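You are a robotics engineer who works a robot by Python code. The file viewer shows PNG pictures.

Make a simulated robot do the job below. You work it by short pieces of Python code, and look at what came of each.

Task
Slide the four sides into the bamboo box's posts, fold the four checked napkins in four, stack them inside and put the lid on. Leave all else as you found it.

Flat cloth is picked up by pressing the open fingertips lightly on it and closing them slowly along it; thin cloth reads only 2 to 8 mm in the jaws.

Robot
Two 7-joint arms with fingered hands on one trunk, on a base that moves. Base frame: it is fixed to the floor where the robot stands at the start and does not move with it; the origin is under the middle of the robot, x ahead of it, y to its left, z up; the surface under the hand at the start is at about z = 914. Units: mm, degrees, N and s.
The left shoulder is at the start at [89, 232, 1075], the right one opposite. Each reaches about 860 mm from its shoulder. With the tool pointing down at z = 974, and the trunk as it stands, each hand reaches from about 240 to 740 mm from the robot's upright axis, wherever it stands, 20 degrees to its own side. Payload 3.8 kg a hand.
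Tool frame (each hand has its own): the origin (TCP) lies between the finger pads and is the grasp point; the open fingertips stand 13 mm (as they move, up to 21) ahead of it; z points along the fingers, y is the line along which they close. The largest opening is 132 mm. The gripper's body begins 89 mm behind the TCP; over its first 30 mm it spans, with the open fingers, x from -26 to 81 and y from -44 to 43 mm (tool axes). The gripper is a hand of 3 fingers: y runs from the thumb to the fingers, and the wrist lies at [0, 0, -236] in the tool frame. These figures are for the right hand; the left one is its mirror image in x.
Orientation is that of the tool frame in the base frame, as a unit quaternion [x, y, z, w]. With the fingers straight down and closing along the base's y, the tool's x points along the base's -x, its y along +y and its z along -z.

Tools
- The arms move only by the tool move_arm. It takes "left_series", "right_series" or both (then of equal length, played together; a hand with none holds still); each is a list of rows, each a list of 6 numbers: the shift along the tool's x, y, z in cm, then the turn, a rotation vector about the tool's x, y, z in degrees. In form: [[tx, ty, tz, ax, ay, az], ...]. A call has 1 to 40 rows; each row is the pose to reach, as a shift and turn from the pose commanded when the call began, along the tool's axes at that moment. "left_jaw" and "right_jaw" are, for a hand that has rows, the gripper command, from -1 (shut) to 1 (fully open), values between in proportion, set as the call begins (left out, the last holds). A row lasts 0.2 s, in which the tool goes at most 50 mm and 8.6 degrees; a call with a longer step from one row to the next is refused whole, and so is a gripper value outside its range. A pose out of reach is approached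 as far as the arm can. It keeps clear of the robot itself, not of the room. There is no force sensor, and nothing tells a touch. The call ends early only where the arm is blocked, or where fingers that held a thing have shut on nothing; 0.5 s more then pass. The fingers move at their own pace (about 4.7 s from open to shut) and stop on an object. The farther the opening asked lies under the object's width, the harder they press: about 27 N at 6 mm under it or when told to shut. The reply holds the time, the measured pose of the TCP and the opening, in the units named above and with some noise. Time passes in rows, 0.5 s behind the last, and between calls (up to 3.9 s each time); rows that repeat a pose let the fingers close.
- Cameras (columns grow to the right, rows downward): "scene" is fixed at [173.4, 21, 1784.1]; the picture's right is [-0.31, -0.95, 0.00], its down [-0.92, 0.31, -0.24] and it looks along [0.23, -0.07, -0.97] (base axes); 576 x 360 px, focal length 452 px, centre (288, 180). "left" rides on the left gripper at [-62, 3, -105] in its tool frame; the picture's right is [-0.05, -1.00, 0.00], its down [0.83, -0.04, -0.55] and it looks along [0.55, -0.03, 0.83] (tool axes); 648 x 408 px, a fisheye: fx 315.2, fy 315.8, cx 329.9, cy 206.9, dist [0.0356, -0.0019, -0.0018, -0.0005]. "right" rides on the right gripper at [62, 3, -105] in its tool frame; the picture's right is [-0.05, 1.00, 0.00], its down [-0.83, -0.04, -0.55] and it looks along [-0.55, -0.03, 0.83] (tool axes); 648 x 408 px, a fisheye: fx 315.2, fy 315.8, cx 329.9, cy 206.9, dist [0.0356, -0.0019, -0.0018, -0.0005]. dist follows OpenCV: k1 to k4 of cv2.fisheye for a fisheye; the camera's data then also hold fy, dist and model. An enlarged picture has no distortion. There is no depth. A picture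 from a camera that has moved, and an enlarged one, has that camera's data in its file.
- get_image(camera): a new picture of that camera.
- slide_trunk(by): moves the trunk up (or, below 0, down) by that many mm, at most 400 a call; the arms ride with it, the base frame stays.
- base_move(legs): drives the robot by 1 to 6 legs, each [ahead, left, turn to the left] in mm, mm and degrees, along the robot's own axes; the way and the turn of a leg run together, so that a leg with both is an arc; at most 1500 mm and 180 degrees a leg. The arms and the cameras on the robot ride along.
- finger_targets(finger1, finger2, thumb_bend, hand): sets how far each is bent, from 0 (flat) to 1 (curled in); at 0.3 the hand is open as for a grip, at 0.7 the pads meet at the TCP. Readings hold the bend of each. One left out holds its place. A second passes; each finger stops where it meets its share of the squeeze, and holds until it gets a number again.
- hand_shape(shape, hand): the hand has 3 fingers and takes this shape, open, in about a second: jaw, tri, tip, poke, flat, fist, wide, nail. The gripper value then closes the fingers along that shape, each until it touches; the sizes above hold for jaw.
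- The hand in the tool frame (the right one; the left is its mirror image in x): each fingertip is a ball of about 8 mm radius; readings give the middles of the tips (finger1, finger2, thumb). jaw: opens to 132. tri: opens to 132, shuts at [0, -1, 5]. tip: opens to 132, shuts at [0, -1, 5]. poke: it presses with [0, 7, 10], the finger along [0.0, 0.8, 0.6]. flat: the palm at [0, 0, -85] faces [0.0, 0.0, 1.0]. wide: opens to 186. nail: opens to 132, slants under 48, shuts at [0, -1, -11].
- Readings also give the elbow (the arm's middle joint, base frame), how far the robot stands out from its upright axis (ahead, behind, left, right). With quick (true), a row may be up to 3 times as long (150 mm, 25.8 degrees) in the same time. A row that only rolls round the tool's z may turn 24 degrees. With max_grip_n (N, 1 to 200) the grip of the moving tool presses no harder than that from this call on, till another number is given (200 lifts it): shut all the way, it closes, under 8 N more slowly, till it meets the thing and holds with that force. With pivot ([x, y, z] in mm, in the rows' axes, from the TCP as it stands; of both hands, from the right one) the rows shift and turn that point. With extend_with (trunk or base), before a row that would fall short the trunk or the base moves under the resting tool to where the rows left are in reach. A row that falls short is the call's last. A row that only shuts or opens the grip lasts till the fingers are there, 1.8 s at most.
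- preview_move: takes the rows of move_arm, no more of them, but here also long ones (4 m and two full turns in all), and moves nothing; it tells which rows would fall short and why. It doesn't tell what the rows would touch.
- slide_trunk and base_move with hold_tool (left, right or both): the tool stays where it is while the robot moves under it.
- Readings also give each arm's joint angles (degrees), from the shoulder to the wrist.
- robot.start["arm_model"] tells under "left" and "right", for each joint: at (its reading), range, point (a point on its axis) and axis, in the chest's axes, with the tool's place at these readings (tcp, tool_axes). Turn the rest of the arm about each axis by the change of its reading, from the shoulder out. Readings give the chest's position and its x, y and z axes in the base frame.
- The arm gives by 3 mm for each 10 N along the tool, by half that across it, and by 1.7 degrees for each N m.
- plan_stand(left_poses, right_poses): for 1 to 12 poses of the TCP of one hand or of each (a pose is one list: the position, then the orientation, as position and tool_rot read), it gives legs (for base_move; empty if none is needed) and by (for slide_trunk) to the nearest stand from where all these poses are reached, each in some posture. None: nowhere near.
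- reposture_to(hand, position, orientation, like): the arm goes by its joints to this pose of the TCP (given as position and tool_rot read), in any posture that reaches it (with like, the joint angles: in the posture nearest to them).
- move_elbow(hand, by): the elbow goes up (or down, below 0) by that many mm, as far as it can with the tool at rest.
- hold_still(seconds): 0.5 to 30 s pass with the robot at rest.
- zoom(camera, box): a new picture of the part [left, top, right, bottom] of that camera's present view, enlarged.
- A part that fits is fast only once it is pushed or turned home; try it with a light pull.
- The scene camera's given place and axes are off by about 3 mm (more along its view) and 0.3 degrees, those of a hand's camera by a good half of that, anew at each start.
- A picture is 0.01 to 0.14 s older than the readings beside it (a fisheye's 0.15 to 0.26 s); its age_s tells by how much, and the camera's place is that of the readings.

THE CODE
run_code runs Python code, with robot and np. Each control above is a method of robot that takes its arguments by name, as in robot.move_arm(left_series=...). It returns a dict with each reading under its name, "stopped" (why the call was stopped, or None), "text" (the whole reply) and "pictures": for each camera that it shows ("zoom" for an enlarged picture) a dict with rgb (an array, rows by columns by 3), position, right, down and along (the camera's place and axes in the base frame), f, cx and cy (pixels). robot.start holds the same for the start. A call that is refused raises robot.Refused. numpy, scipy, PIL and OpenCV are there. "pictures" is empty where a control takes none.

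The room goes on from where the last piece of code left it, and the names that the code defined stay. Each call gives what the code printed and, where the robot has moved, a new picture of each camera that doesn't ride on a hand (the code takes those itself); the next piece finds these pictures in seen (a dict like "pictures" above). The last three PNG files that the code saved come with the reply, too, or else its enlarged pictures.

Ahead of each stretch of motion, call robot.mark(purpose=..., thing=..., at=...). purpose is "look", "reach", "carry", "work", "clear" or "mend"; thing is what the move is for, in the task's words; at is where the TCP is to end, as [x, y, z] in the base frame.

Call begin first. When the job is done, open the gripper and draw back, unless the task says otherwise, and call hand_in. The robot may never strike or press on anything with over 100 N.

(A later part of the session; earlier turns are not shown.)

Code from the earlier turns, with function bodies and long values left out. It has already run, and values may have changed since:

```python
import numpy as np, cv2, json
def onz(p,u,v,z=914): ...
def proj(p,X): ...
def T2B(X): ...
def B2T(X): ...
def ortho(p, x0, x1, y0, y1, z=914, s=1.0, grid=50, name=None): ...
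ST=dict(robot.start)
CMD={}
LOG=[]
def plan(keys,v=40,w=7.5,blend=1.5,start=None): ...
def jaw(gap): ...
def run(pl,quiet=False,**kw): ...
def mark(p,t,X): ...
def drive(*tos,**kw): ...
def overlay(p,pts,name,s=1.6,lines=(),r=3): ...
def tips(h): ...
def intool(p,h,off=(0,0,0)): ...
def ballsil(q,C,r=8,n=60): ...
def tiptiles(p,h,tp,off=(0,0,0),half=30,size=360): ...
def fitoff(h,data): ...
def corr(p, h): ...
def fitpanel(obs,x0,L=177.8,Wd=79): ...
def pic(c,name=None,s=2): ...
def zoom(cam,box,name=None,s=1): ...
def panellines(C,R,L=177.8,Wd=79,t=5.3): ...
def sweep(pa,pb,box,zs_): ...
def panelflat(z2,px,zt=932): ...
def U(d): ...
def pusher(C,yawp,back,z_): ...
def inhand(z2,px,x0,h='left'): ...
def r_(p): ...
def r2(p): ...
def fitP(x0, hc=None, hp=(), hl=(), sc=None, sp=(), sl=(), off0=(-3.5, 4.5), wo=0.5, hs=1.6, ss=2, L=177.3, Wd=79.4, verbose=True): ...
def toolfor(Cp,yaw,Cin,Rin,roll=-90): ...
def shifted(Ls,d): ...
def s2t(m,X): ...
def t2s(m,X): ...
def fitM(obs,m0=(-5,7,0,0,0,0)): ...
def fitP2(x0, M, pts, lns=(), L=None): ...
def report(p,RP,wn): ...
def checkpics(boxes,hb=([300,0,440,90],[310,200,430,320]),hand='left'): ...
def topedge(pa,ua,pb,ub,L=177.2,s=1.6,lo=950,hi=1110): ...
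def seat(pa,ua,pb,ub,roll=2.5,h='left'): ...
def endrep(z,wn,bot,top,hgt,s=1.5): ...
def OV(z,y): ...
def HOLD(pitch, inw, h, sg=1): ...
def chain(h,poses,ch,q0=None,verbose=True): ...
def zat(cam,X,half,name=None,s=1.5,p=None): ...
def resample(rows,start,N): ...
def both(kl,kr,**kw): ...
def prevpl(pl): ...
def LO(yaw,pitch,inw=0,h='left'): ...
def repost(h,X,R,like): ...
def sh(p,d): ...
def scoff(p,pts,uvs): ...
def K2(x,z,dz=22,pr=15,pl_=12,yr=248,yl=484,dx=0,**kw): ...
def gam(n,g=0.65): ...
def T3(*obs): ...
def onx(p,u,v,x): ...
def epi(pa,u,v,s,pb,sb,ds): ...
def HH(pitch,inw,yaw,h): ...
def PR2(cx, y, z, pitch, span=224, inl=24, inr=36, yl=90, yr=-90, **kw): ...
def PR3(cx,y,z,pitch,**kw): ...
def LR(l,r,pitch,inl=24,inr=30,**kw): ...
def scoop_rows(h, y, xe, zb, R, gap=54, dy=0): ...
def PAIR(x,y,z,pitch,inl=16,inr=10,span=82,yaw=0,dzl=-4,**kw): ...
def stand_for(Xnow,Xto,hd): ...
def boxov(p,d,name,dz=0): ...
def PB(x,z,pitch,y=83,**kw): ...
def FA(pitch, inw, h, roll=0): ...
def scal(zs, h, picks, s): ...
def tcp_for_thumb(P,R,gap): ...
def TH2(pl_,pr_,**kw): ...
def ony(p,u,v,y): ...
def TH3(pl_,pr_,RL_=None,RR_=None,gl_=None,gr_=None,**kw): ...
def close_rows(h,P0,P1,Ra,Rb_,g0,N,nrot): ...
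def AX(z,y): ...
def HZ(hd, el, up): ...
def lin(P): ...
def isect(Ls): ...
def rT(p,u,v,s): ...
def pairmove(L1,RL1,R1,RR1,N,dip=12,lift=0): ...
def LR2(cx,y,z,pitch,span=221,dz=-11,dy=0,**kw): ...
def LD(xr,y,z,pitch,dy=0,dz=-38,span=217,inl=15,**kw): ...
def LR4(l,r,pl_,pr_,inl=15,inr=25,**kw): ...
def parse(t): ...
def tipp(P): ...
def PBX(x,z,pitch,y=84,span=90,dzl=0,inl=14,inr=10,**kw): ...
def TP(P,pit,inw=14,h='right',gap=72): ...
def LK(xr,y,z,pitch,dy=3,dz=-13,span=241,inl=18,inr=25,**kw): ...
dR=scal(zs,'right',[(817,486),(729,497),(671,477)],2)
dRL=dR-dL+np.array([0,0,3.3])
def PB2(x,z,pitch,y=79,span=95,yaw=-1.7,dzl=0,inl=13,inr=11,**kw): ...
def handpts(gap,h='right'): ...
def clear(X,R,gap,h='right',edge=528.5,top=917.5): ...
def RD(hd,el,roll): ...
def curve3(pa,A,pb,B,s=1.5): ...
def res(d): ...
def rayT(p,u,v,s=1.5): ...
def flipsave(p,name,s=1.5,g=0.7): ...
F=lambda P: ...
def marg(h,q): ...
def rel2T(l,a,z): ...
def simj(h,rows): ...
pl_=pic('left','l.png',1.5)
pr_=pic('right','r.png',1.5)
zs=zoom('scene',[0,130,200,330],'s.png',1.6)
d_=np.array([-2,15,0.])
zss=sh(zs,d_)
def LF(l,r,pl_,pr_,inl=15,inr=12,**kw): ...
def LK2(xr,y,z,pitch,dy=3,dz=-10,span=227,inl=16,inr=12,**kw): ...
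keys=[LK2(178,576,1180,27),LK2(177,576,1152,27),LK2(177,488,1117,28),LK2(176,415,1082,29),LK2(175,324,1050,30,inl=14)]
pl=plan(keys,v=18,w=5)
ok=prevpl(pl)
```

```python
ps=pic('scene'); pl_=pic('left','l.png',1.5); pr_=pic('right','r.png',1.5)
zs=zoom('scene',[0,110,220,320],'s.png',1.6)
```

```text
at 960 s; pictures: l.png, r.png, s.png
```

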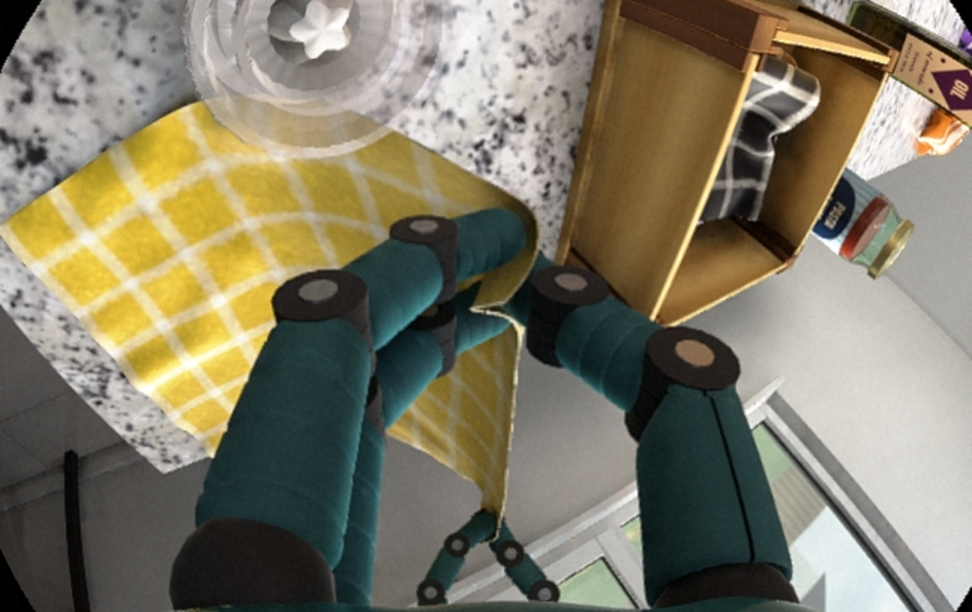

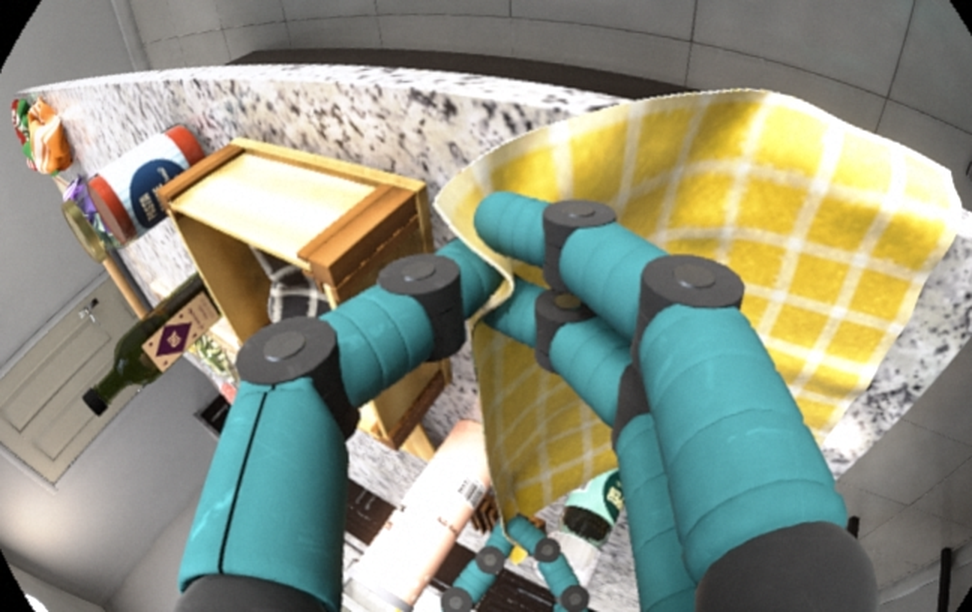

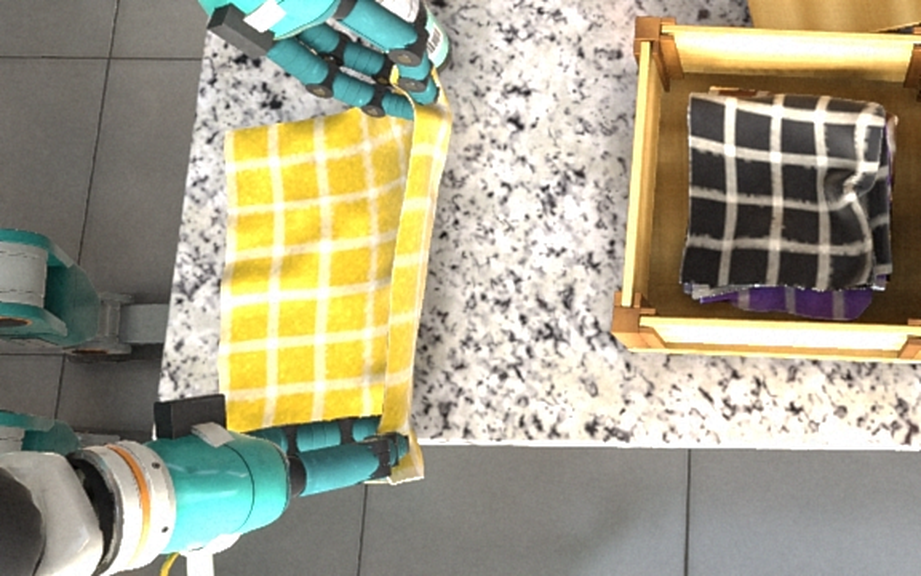

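```python
zss=sh(zs,d_)
print('free edge',[B2T(onz(zss,u/1.6,v/1.6,917)).round()[:2].tolist() for u,v in [(224,132),(227,200),(221,280),(219,345),(224,395)]])
print('left hem',[B2T(onz(zss,u/1.6,v/1.6,917)).round()[:2].tolist() for u,v in [(224,132),(272,126),(318,118),(362,110)]])
print('L cam corner',B2T(onz(pl_,0/1.5,228/1.5,917)).round(), 'hem',[B2T(onz(pl_,u/1.5,v/1.5,917)).round()[:2].tolist() for u,v in [(55,187),(110,148),(165,115),(198,102)]])
print('R cam hem',[B2T(onz(pr_,u/1.5,v/1.5,919)).round()[:2].tolist() for u,v in [(951,171),(893,140),(835,118),(765,91)]],'edge',[B2T(onz(pr_,u/1.5,v/1.5,919)).round()[:2].tolist() for u,v in [(962,205),(925,290),(875,378),(818,442)]])
print(T3((pr_,951,171,1.5),(pl_,215,458,1.5)))
ortho(ps,140,480,280,560,z=917,s=3,grid=20,name='s.png');
```

```text
free edge [[409.0, 505.0], [358.0, 497.0], [300.0, 495.0], [254.0, 491.0], [219.0, 483.0]]
left hem [[409.0, 505.0], [414.0, 471.0], [420.0, 438.0], [426.0, 406.0]]
L cam corner [408. 501. 917.] hem [[414.0, 466.0], [420.0, 437.0], [425.0, 410.0], [426.0, 396.0]]
R cam hem [[163.0, 467.0], [160.0, 437.0], [160.0, 410.0], [157.0, 379.0]] edge [[175.0, 479.0], [223.0, 485.0], [289.0, 492.0], [362.0, 491.0]]
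(array([169.2, 482.8, 903. ]), array([7.6, 7.6]))
at 960 s; pictures: s.png
```

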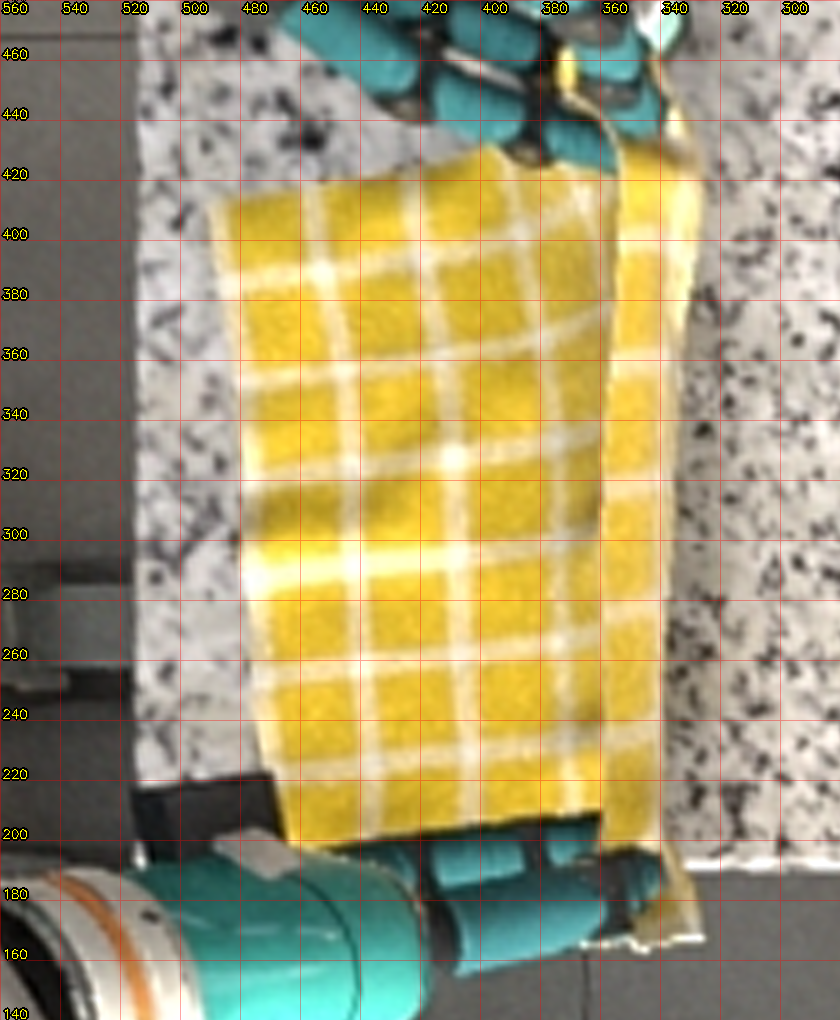

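```python
pl=plan([LF((399,301,1040),(174,325,1050),30,30,inl=14)],v=10,w=5,blend=1)
mark('work','yellow checked napkin',(399,301,1040))
r=run(pl)
```

```text
left T [ 397.7  301.9 1039.1] err [-1.3  0.9 -0.9] aerr 0.5 gap 0.0 q [ 108   35 -106   44  123  -48 -159] elb [ 563.  694. 1268.]
right T [ 176.3  325.4 1049.2] err [ 2.3  0.4 -0.8] aerr 0.2 gap 0.0 q [ 103   42  -88   58   97  -55 -143] elb [ -29.  696. 1260.]
at 961 s; pictures: scene
```

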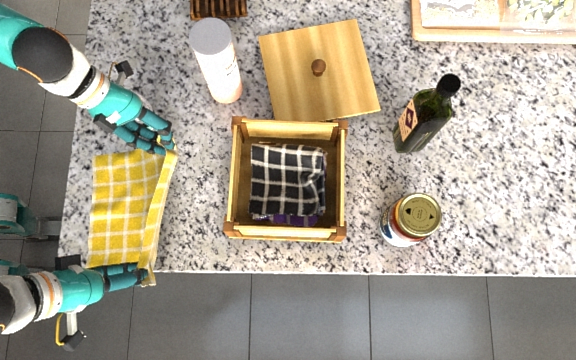

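```python
ps=pic('scene'); pl_=pic('left','l.png',1.5); pr_=pic('right','r.png',1.5)
zs=zoom('scene',[0,110,220,320]); ortho(zs,140,480,280,560,z=917,s=3,grid=20,name='s.png');
```

```text
at 961 s; pictures: l.png, r.png, s.png
```

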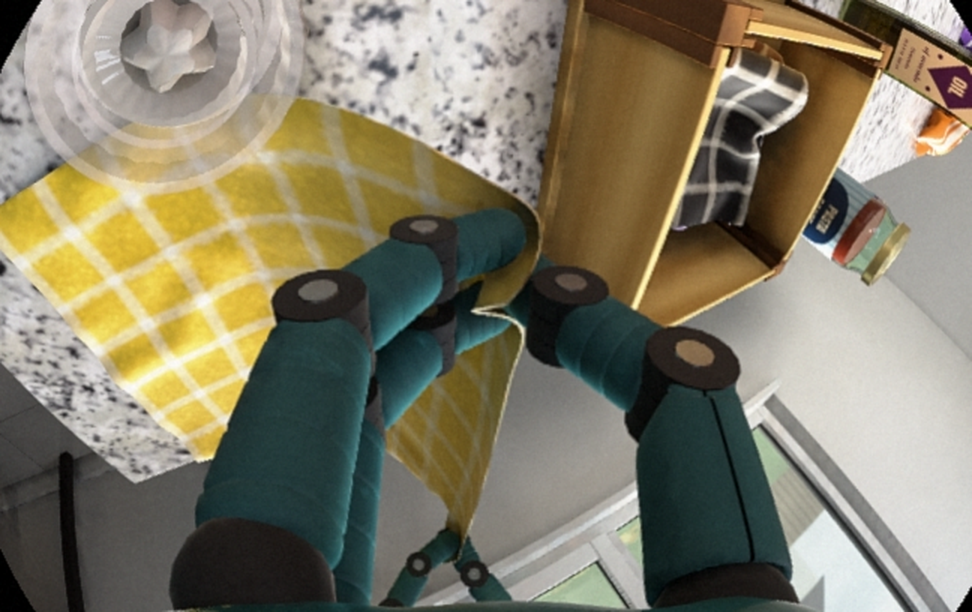

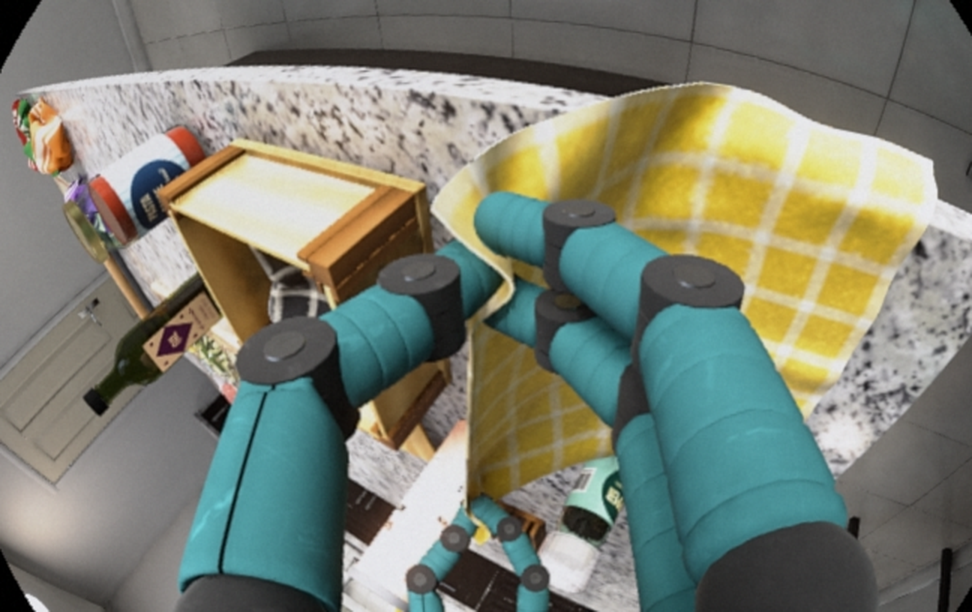

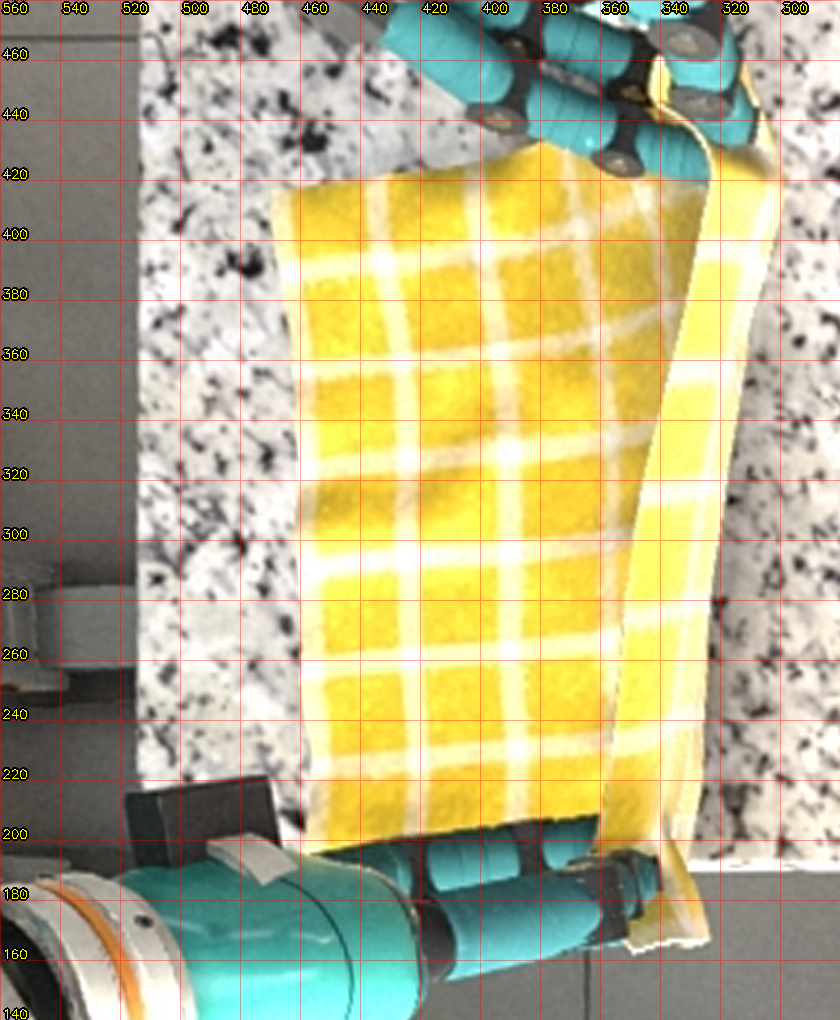

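```python
keys=[LF((402,355,1031),(176,341,1041),30,30,inl=14),LF((402,404,1010),(175,394,1019),30,30,inl=14),LF((402,438,977),(174,431,981),30,32,inl=14),LF((402,457,957),(174,447,960),32,35,inl=14),LF((402,468,943),(174,457,944),34,38,inl=14)]
pl=plan(keys,v=15,w=5)
ok=prevpl(pl)
if ok:
    mark('work','yellow checked napkin',(174,457,944))
    r=run(pl)
```

```text
16 rows: every row is in reach
left T [401.2 468.1 943.4] err [-0.8  0.1  0.4] aerr 0.2 gap 0.0 q [ 113   54 -120  106   60  -30  -86] elb [ 656.  734. 1311.]
right T [175.2 457.  944.1] err [1.2 0.  0.1] aerr 0.3 gap 0.0 q [ 96  57 -97 107  52 -46 -93] elb [-118.  730. 1241.]
at 965 s; pictures: scene
```

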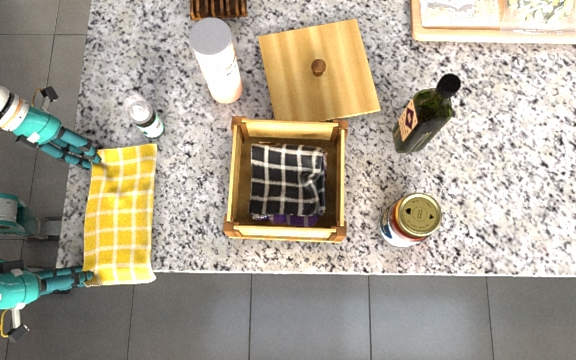

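```python
ps=pic('scene'); pl_=pic('left','l.png',1.5); pr_=pic('right','r.png',1.5)
zs=zoom('scene',[0,110,220,320]); ortho(zs,140,480,280,560,z=920,s=3,grid=20,name='s.png');
```

```text
at 965 s; pictures: l.png, r.png, s.png
```

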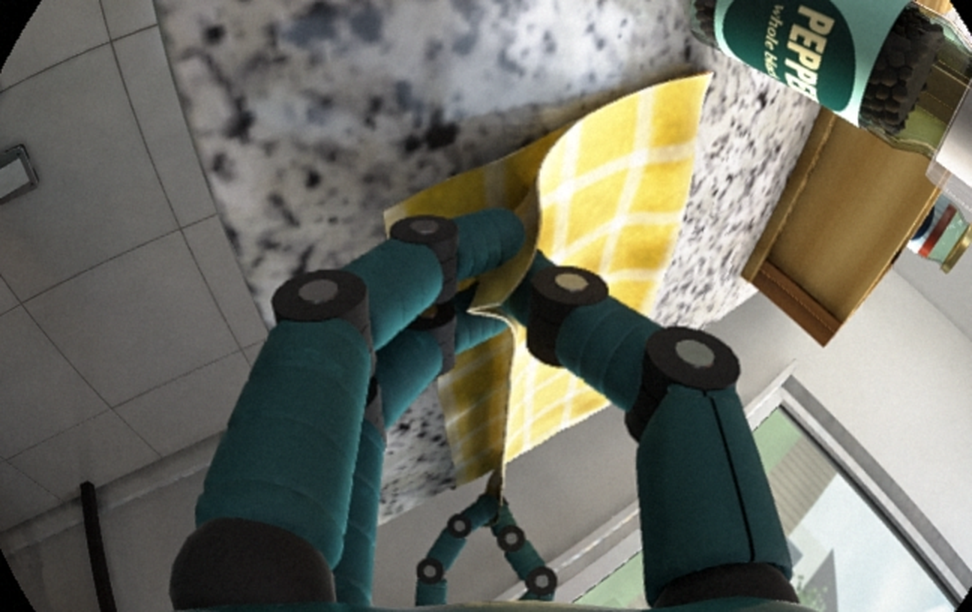

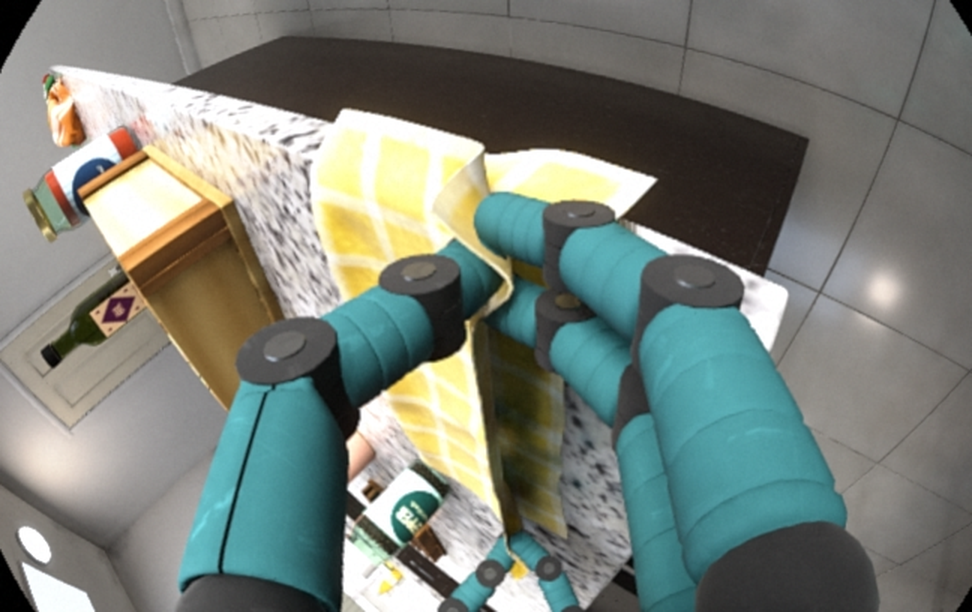

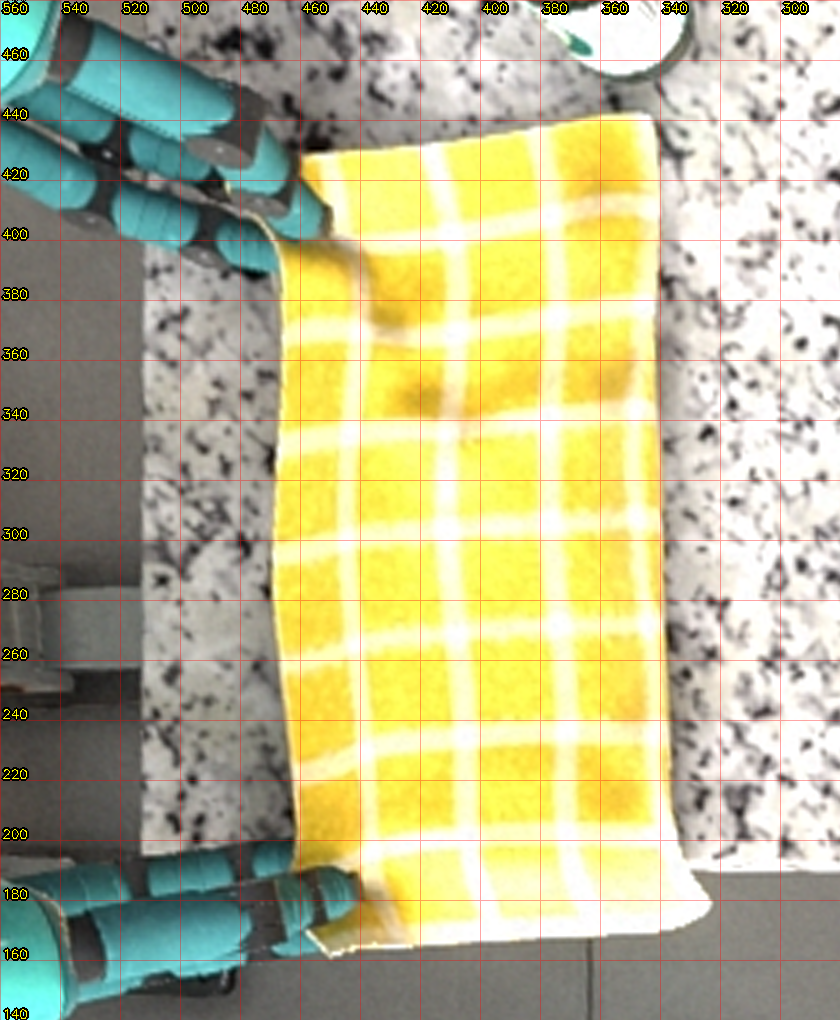

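```python
print('lower left corner',B2T(onz(pl_,384/1.5,211/1.5,916)).round(),'lower right',T3((pr_,656,177,1.5),(pl_,455,487,1.5)))
print('lower edge R cam',[B2T(onz(pr_,u/1.5,v/1.5,919)).round()[:2].tolist() for u,v in [(625,215),(563,385),(560,460),(566,538)]])
print('crease left',T3((pl_,711,73,1.5),(sh(zs,d_),*(proj(zs,T2B((441,343,920)))),1)))
for nm,(u,v),(x,y) in [('s7',(563,183),(400,446)),('s6',(641,156),(404,410)),('s5',(682,153),(409,375))]:
    print(nm,T3((pl_,u,v,1.5),(sh(zs,d_),*(proj(zs,T2B((x,y,920)))),1)))
```

```text
lower left corner [416. 488. 916.] lower right (array([161.6, 471.9, 901.8]), array([7.9, 7.9]))
lower edge R cam [[163.0, 479.0], [246.0, 466.0], [309.0, 469.0], [416.0, 483.0]]
crease left (array([439.7, 358.3, 918.8]), array([0.3, 0.3]))
s7 (array([405.8, 447.3, 930.6]), array([14.1, 14.1]))
s6 (array([409.3, 414.1, 931.4]), array([12.4, 12.4]))
s5 (array([409.4, 383.8, 929.7]), array([6., 6.]))
at 965 s; pictures: none, as the robot has not moved
```

```python
mark('work','yellow checked napkin',(174,447,943))
r=run(plan([LF((402,464,943),(174,447,943),34,38,inl=14)],v=6,blend=1),quiet=True)
mark('clear','yellow checked napkin',(172,497,977))
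pl=plan([LF((402,465,944),(174,448,944),34,38,inl=14,n=3),LF((403,478,950),(174,461,950),34,38,inl=14,n=3),LF((402,512,975),(172,497,977),36,40,inl=14)],v=14,blend=1)
r=run(pl,left_jaw=jaw(34),right_jaw=jaw(34))
```

```text
left T [401.8 512.4 974.8] err [-0.2  0.4 -0.2] aerr 0.1 gap 34.0 q [ 116   60 -118  118   53  -37  -79] elb [ 681.  757. 1328.]
right T [172.7 497.  976.6] err [ 0.7  0.  -0.4] aerr 0.2 gap 35.0 q [ 99  62 -96 118  49 -52 -86] elb [-138.  746. 1261.]
at 969 s; pictures: scene
```

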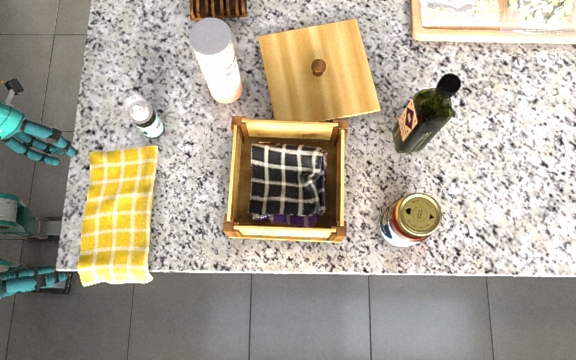

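```python
ps=pic('scene'); pl_=pic('left','l.png',1.5); pr_=pic('right','r.png',1.5)
zs=zoom('scene',[0,110,220,320]); ortho(zs,140,480,280,560,z=920,s=3,grid=20,name='s.png');
```

```text
at 969 s; pictures: l.png, r.png, s.png
```

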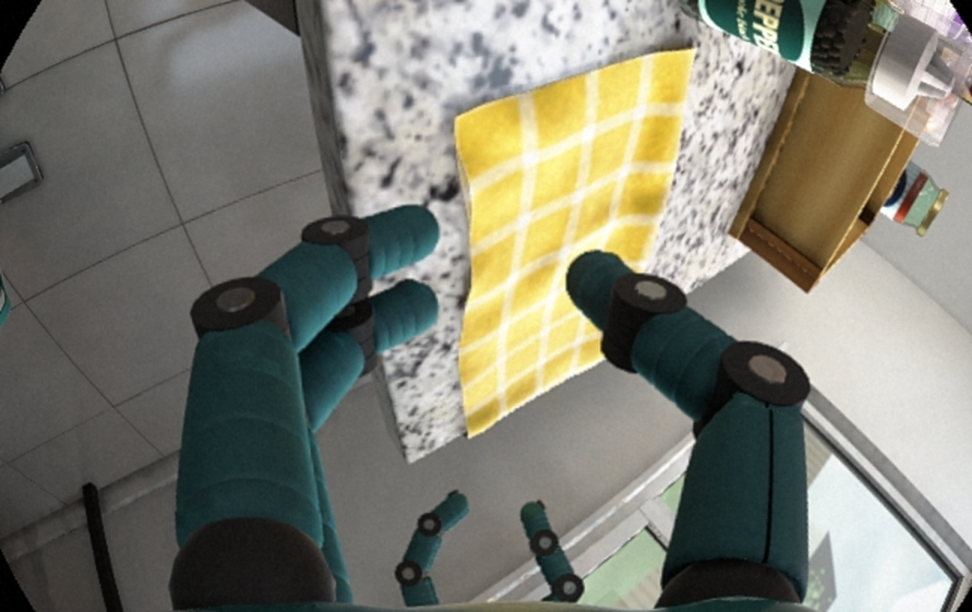

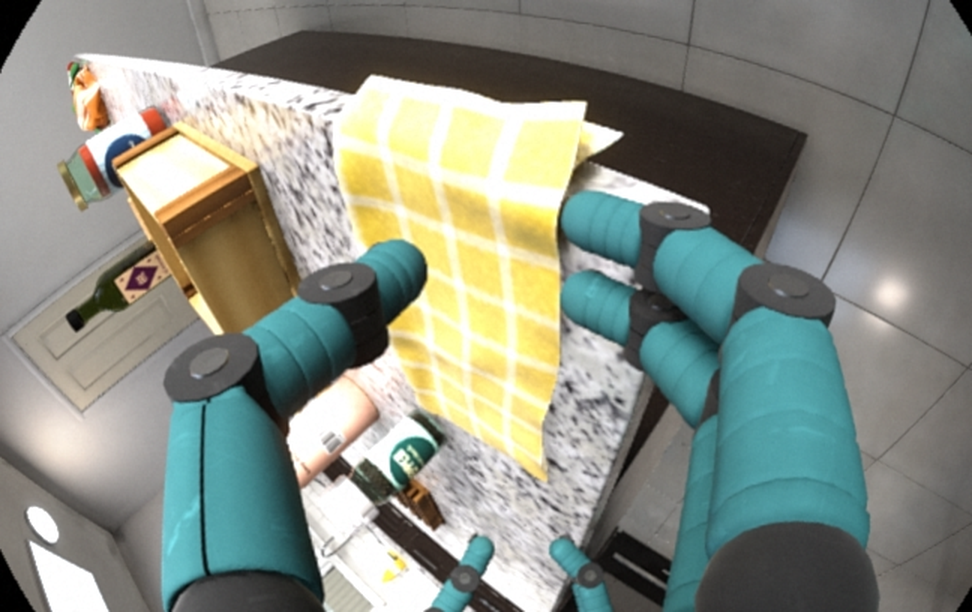

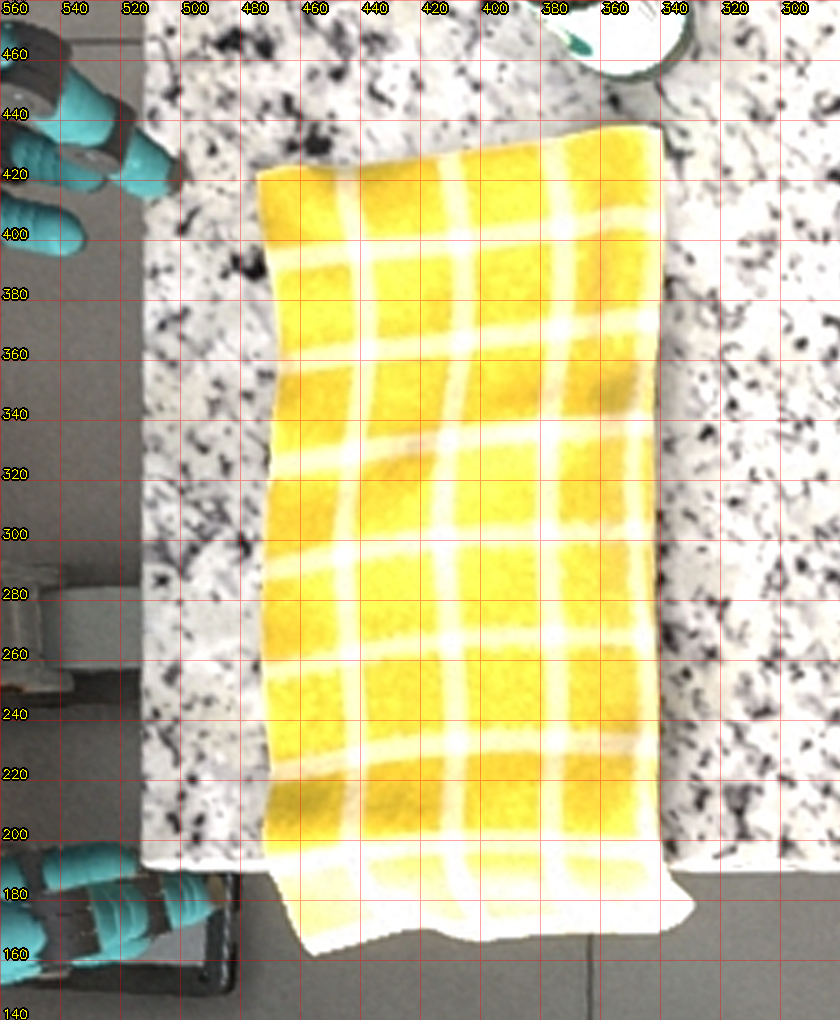

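```python
pl=plan([dict(left=((362,512,1012),FA(64,11,'left')),right=((197,507,1012),FA(68,10,'right')))],v=24,w=7)
ok=prevpl(pl)
if ok:
    mark('reach','yellow checked napkin',(197,507,1012))
    r=run(pl,left_jaw=jaw(54),right_jaw=jaw(54))
    mark('reach','yellow checked napkin',(65,340,1012))
    drive((-230,760,-40),(-460,428,0))
    print([x for x in LOG[-1].split('\n') if 'cut' in x])
```

```text
6 rows: every row is in reach
left T [ 361.6  512.3 1011.9] err [-0.4  0.3 -0.1] aerr 0.3 gap 53.2 q [ 107   52 -111  129   13  -71  -55] elb [ 654.  724. 1282.]
right T [ 196.4  506.2 1011.5] err [-0.6 -0.8 -0.5] aerr 0.3 gap 53.6 q [ 90  56 -96 130   7 -77 -68] elb [-121.  729. 1212.]
stopped None base [-481.3  434.1   -0.3] chest [-330.2, 572.9, 1182.1] out [560.0, 280.0, 440.0, 480.0]
left T [  40.   505.6 1012.2] err [0. 0. 0.] aerr 0.0 gap 53.2 q [ 107   52 -111  129   13  -71  -55] elb [-169.  801. 1282.]
right T [  42.9  340.4 1011. ] err [0. 0. 0.] aerr 0.0 gap 53.6 q [ 90  56 -96 130   7 -77 -68] elb [-184.   25. 1212.]
[]
at 981 s; pictures: scene
```

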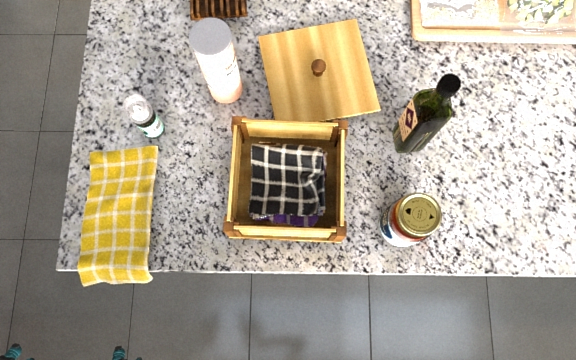

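```python
pl=plan([dict(left=((85,492,945),HOLD(80,9,'left')),right=((88,358,945),HOLD(80,10,'right'))),dict(left=((116,486,903),HOLD(85,8,'left')),right=((119,362,905),HOLD(85,10,'right')))],v=24,w=7)
ok=prevpl(pl)
if ok:
    mark('reach','yellow checked napkin',(119,362,905))
    r=run(pl)
```

```text
8 rows: every row is in reach
left T [116.1 485.6 902.8] err [ 0.1 -0.4 -0.2] aerr 0.2 gap 53.2 q [  86   30 -117   96  -17  -82  -45] elb [-141.  725. 1137.]
right T [118.6 361.1 905.5] err [-0.4 -0.9  0.5] aerr 0.3 gap 53.6 q [  75   38 -103   98  -27  -73  -55] elb [-169.   84. 1099.]
at 983 s; pictures: scene
```

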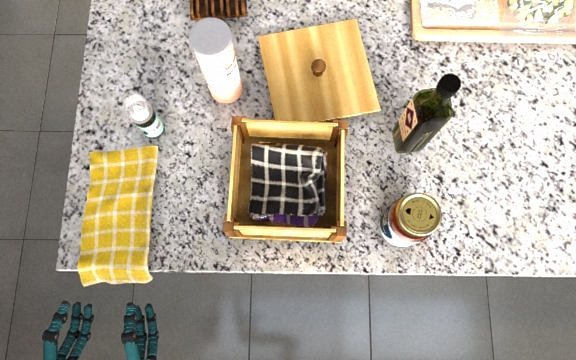

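```python
ps=pic('scene'); pl_=pic('left'); pr_=pic('right')
zl=zat('left',(168,450,908),110,'l.png',1.5,p=pl_); zr=zat('right',(168,375,910),110,'r.png',1.5,p=pr_)
zs=zoom('scene',[40,240,200,340]); overlay(sh(zs,dR),list(tips('right'))+[t+dRL*[1,1,0] for t in tips('left')],'s.png',1.7); print(tips('left'),tips('right'))
```

```text
[array([121.1, 496.9, 867.9]), array([117.6, 472.6, 868. ]), array([122.9, 484.4, 938.6])] [array([122.8, 350.4, 869.9]), array([118.8, 373.7, 870.6]), array([125.7, 361.8, 940.9])]
at 983 s; pictures: l.png, r.png, s.png
```

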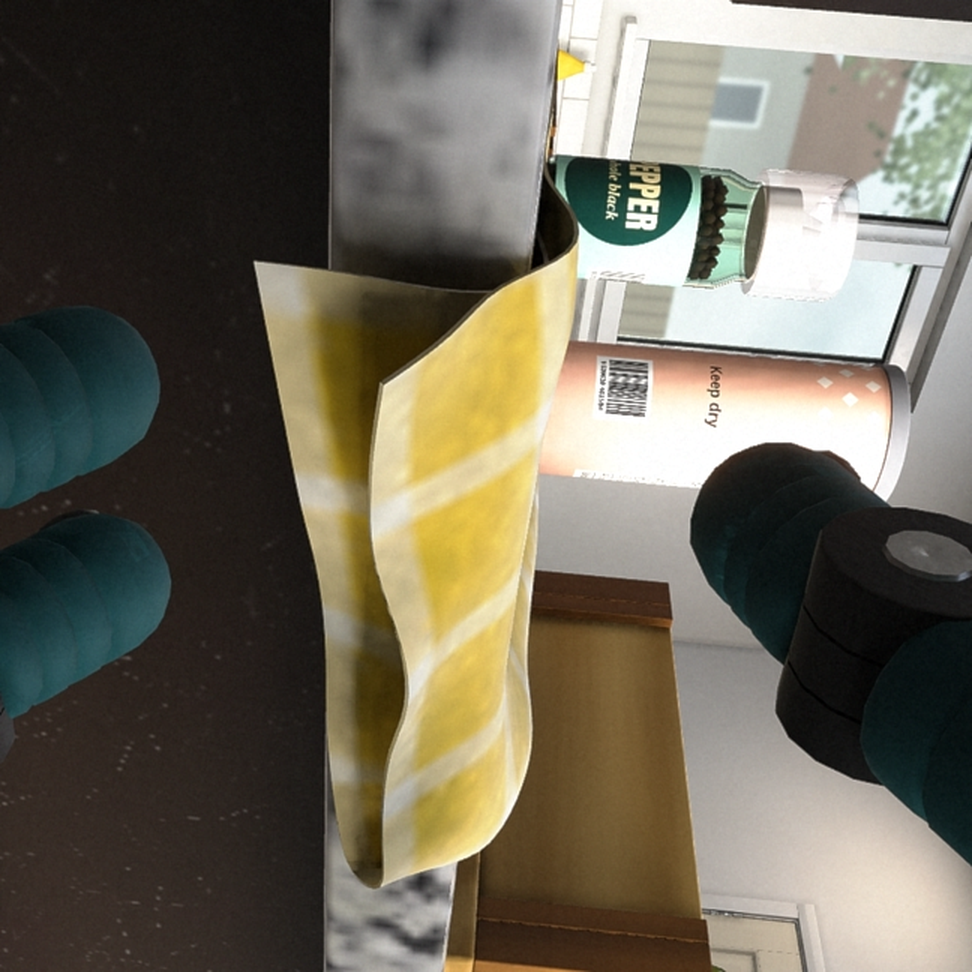

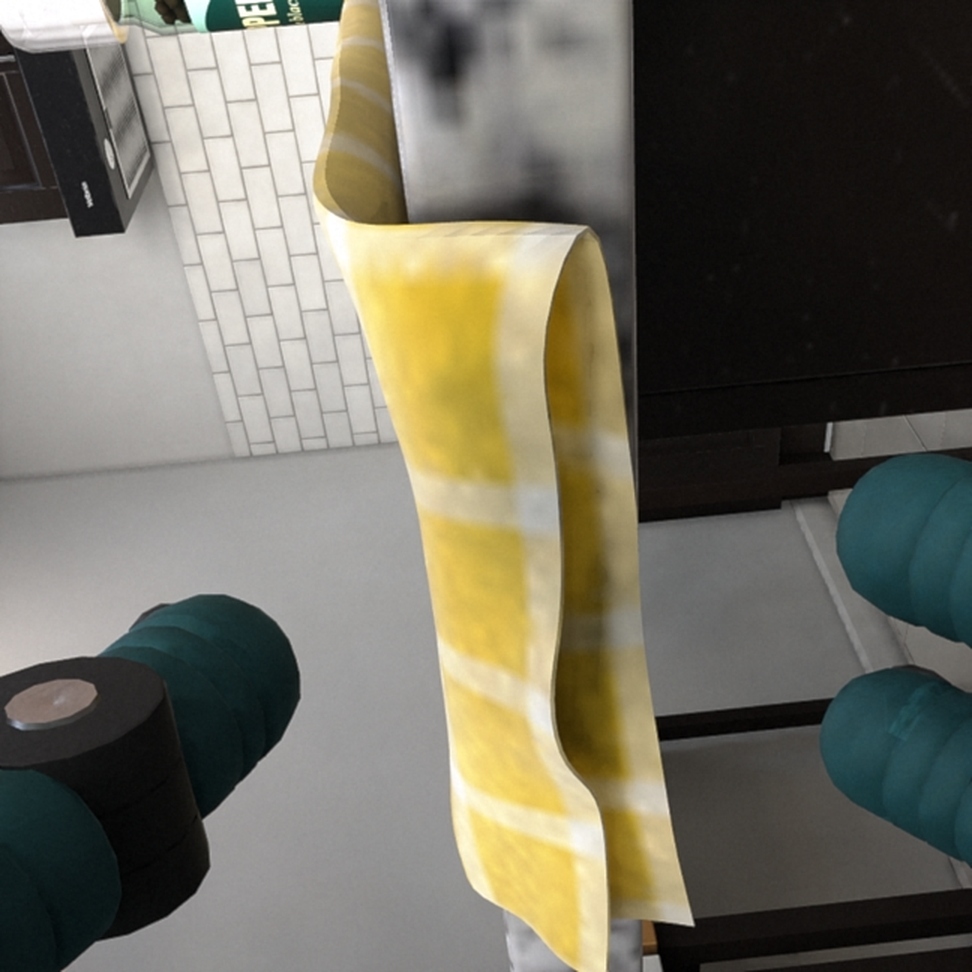

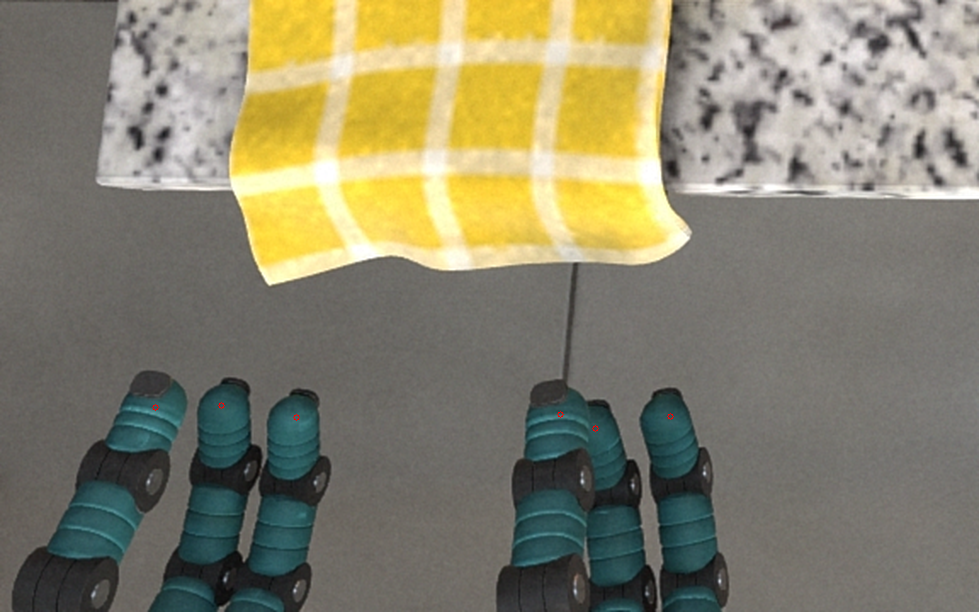

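```python
zl2=sh(zl,dRL); zs2=sh(zs,dR)
print('lower-left corner',T3((zl2,254,262,1.5),(zr,693,925,1.5)))
print('upper-left corner',T3((zl2,381,385,1.5),(zs2,270,285,1.7)))
print('crease tip',T3((zl2,378,887,1.5),(zr,590,228,1.5),(zs2,690,233,1.7)))
for nm,a,b in [('u1',(372,525),(604,845)),('u2',(408,690),(556,735)),('u3',(385,810),(560,525)),('l1',(300,492),(668,803)),('l2',(325,620),(640,630)),('l3',(330,770),(628,458))]:
    print(nm,T3((zl2,*a,1.5),(zr,*b,1.5)))
print('slab R',B2T(onx(zr,634/1.5,100/1.5,190.5)) if False else '')
for z in (925,): print('upper left edge at counter edge',B2T(onz(zs2,232/1.7,185/1.7,z)),'crease',B2T(onz(zs2,660/1.7,175/1.7,z)))
```

```text
lower-left corner (array([180.4, 479.2, 878.3]), array([0.7, 0.7]))
upper-left corner (array([162.5, 471.4, 897.1]), array([1., 1.]))
crease tip (array([178.4, 340.2, 897.7]), array([2.5, 2.6, 0.7]))
u1 (array([170.8, 442.3, 896.9]), array([0.5, 0.5]))
u2 (array([166.6, 411.6, 904.2]), array([0.3, 0.3]))
u3 (array([169.6, 376.1, 901.4]), array([0.3, 0.3]))
l1 (array([178.6, 441.4, 884.4]), array([0.3, 0.3]))
l2 (array([185.9, 407.7, 887.9]), array([0.6, 0.6]))
l3 (array([180.5, 373.1, 890. ]), array([0.7, 0.7]))
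slab R 
upper left edge at counter edge [191.3 473.3 925. ] crease [195.6 343.2 925. ]
at 983 s; pictures: none, as the robot has not moved
```

```python
print('R lower edge',onx(zr,634/1.5,100/1.5,190.5).round(1),onx(zr,634/1.5,380/1.5,190.5).round(1),'top',onx(zr,401/1.5,180/1.5,190.5).round(1))
print('L lower edge',onx(zl,331/1.5,100/1.5,186.9).round(1),onx(zl,326/1.5,930/1.5,186.9).round(1),'top',onx(zl,553/1.5,100/1.5,186.9).round(1))
print(T3((zl2,326,930,1.5),(zr,634,100,1.5)))
print(scal(zs,'right',[(666,412),(601,424),(557,411)],1.7),scal(zs,'left',[(224,407),(294,417),(158,399)],1.7))
def tcp_low(h,P,R,gap):
    # TCP such that the middle of the two lower fingertips is at P
    return np.array(P,float)-R@np.array([0,8.5+gap/2,5.5])
Rr=HOLD(85,3,'right'); print(tcp_low('right',(186,360,877.5),Rr,50), ST['right_fingertips'])
```

```text
R lower edge [190.5 329.8 887.9] [190.5 366.2 888.3] top [190.5 336.5 917.7]
L lower edge [186.9 501.  883.5] [186.9 305.6 884.4] top [186.9 503.5 913.1]
(array([175.6, 325.8, 889.8]), array([0.2, 0.2]))
[-0.7  5.1  0. ] [-3.7  8.   0. ]
[183.4 359.7 911.4] [[12.0, 35.0, 5.4], [-11.7, 34.8, 5.4], [-0.2, -35.9, 4.0]]
at 983 s; pictures: none, as the robot has not moved
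```

```python
g=53; yy=360
keys=[dict(right=(tcp_low('right',(160,yy,875),Rr,g),Rr),v=20),dict(right=(tcp_low('right',(185,yy,877.5),Rr,g),Rr),v=10),dict(right=(tcp_low('right',(185,yy,878),Rr,g),Rr),n=0.7),dict(right=(tcp_low('right',(181.8,yy,881.3),Rr,g),Rr),n=1),dict(right=(tcp_low('right',(179.8,yy,886),Rr,g),Rr),n=1),dict(right=(tcp_low('right',(179,yy,893),Rr,g),Rr),n=1)]
pl=plan(keys,blend=0.8)
print([ (X+R@np.array([0,35,5.5])).round(1).tolist() for X,R in pl['right']])
mark('reach','yellow checked napkin',pl['right'][-1][0])
r=run(pl); print(tips('right'))
```

```text
[[133.2, 362.1, 871.3], [152.8, 360.6, 874.0], [166.3, 360.0, 875.6], [176.2, 360.0, 876.6], [184.4, 360.0, 877.6], [183.7, 360.0, 879.4], [181.0, 360.0, 883.2], [179.5, 360.0, 888.8], [179.0, 360.0, 893.0]]
right T [176.  359.3 929.1] err [-0.5 -0.4  0.8] aerr 0.1 gap 53.6 q [ 78  34 -98  87 -19 -71 -59] elb [-159.  112. 1106.]
[array([179. , 347.7, 893.7]), array([177.8, 371.3, 894. ]), array([183.1, 359.7, 964.5])]
at 985 s; pictures: scene
```

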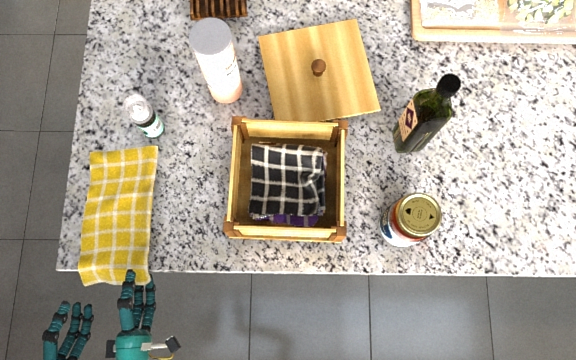

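```python
pl_=pic('left'); pr_=pic('right')
zl=zat('left',(176,400,905),90,'l.png',1.5,p=pl_); zr=zat('right',(176,362,912),110,'r.png',1.5,p=pr_)
```

```text
at 985 s; pictures: l.png, r.png
```

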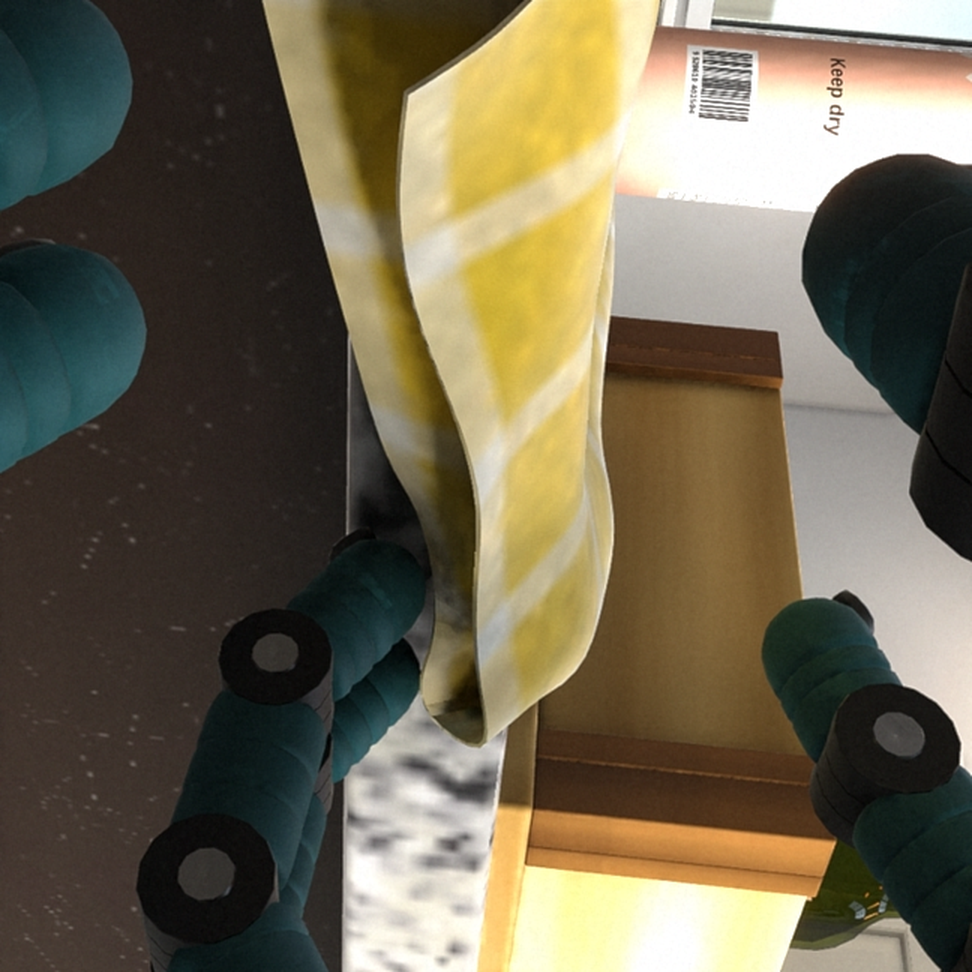

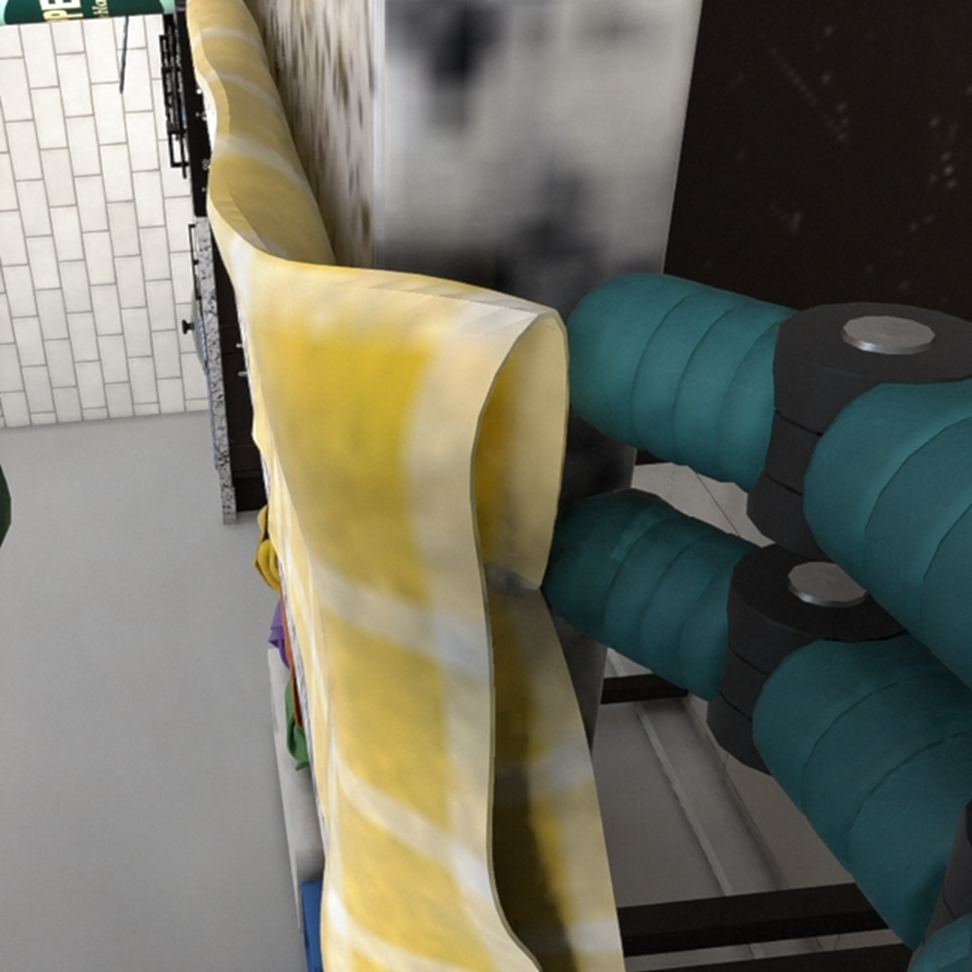

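```python
X0=CMD['right'][0]; X1=np.array([173.0,359.5,923.5])
rows=[(X0+(X1-X0)*min(1,(i+1)/10),Rr) for i in range(12)]
mark('work','yellow checked napkin',X1)
r=run(dict(right=rows),right_jaw=-1,max_grip_n=15); print(tips('right'))
```

```text
right T [172.9 358.2 924.2] err [-0.1 -1.3  0.7] aerr 0.1 gap 0.0 q [ 77  34 -98  87 -20 -71 -59] elb [-159.  110. 1102.]
[array([178.8, 347.5, 920.2]), array([178.9, 369.8, 919.8]), array([178.4, 358.6, 931.8])]
at 991 s; pictures: scene
```

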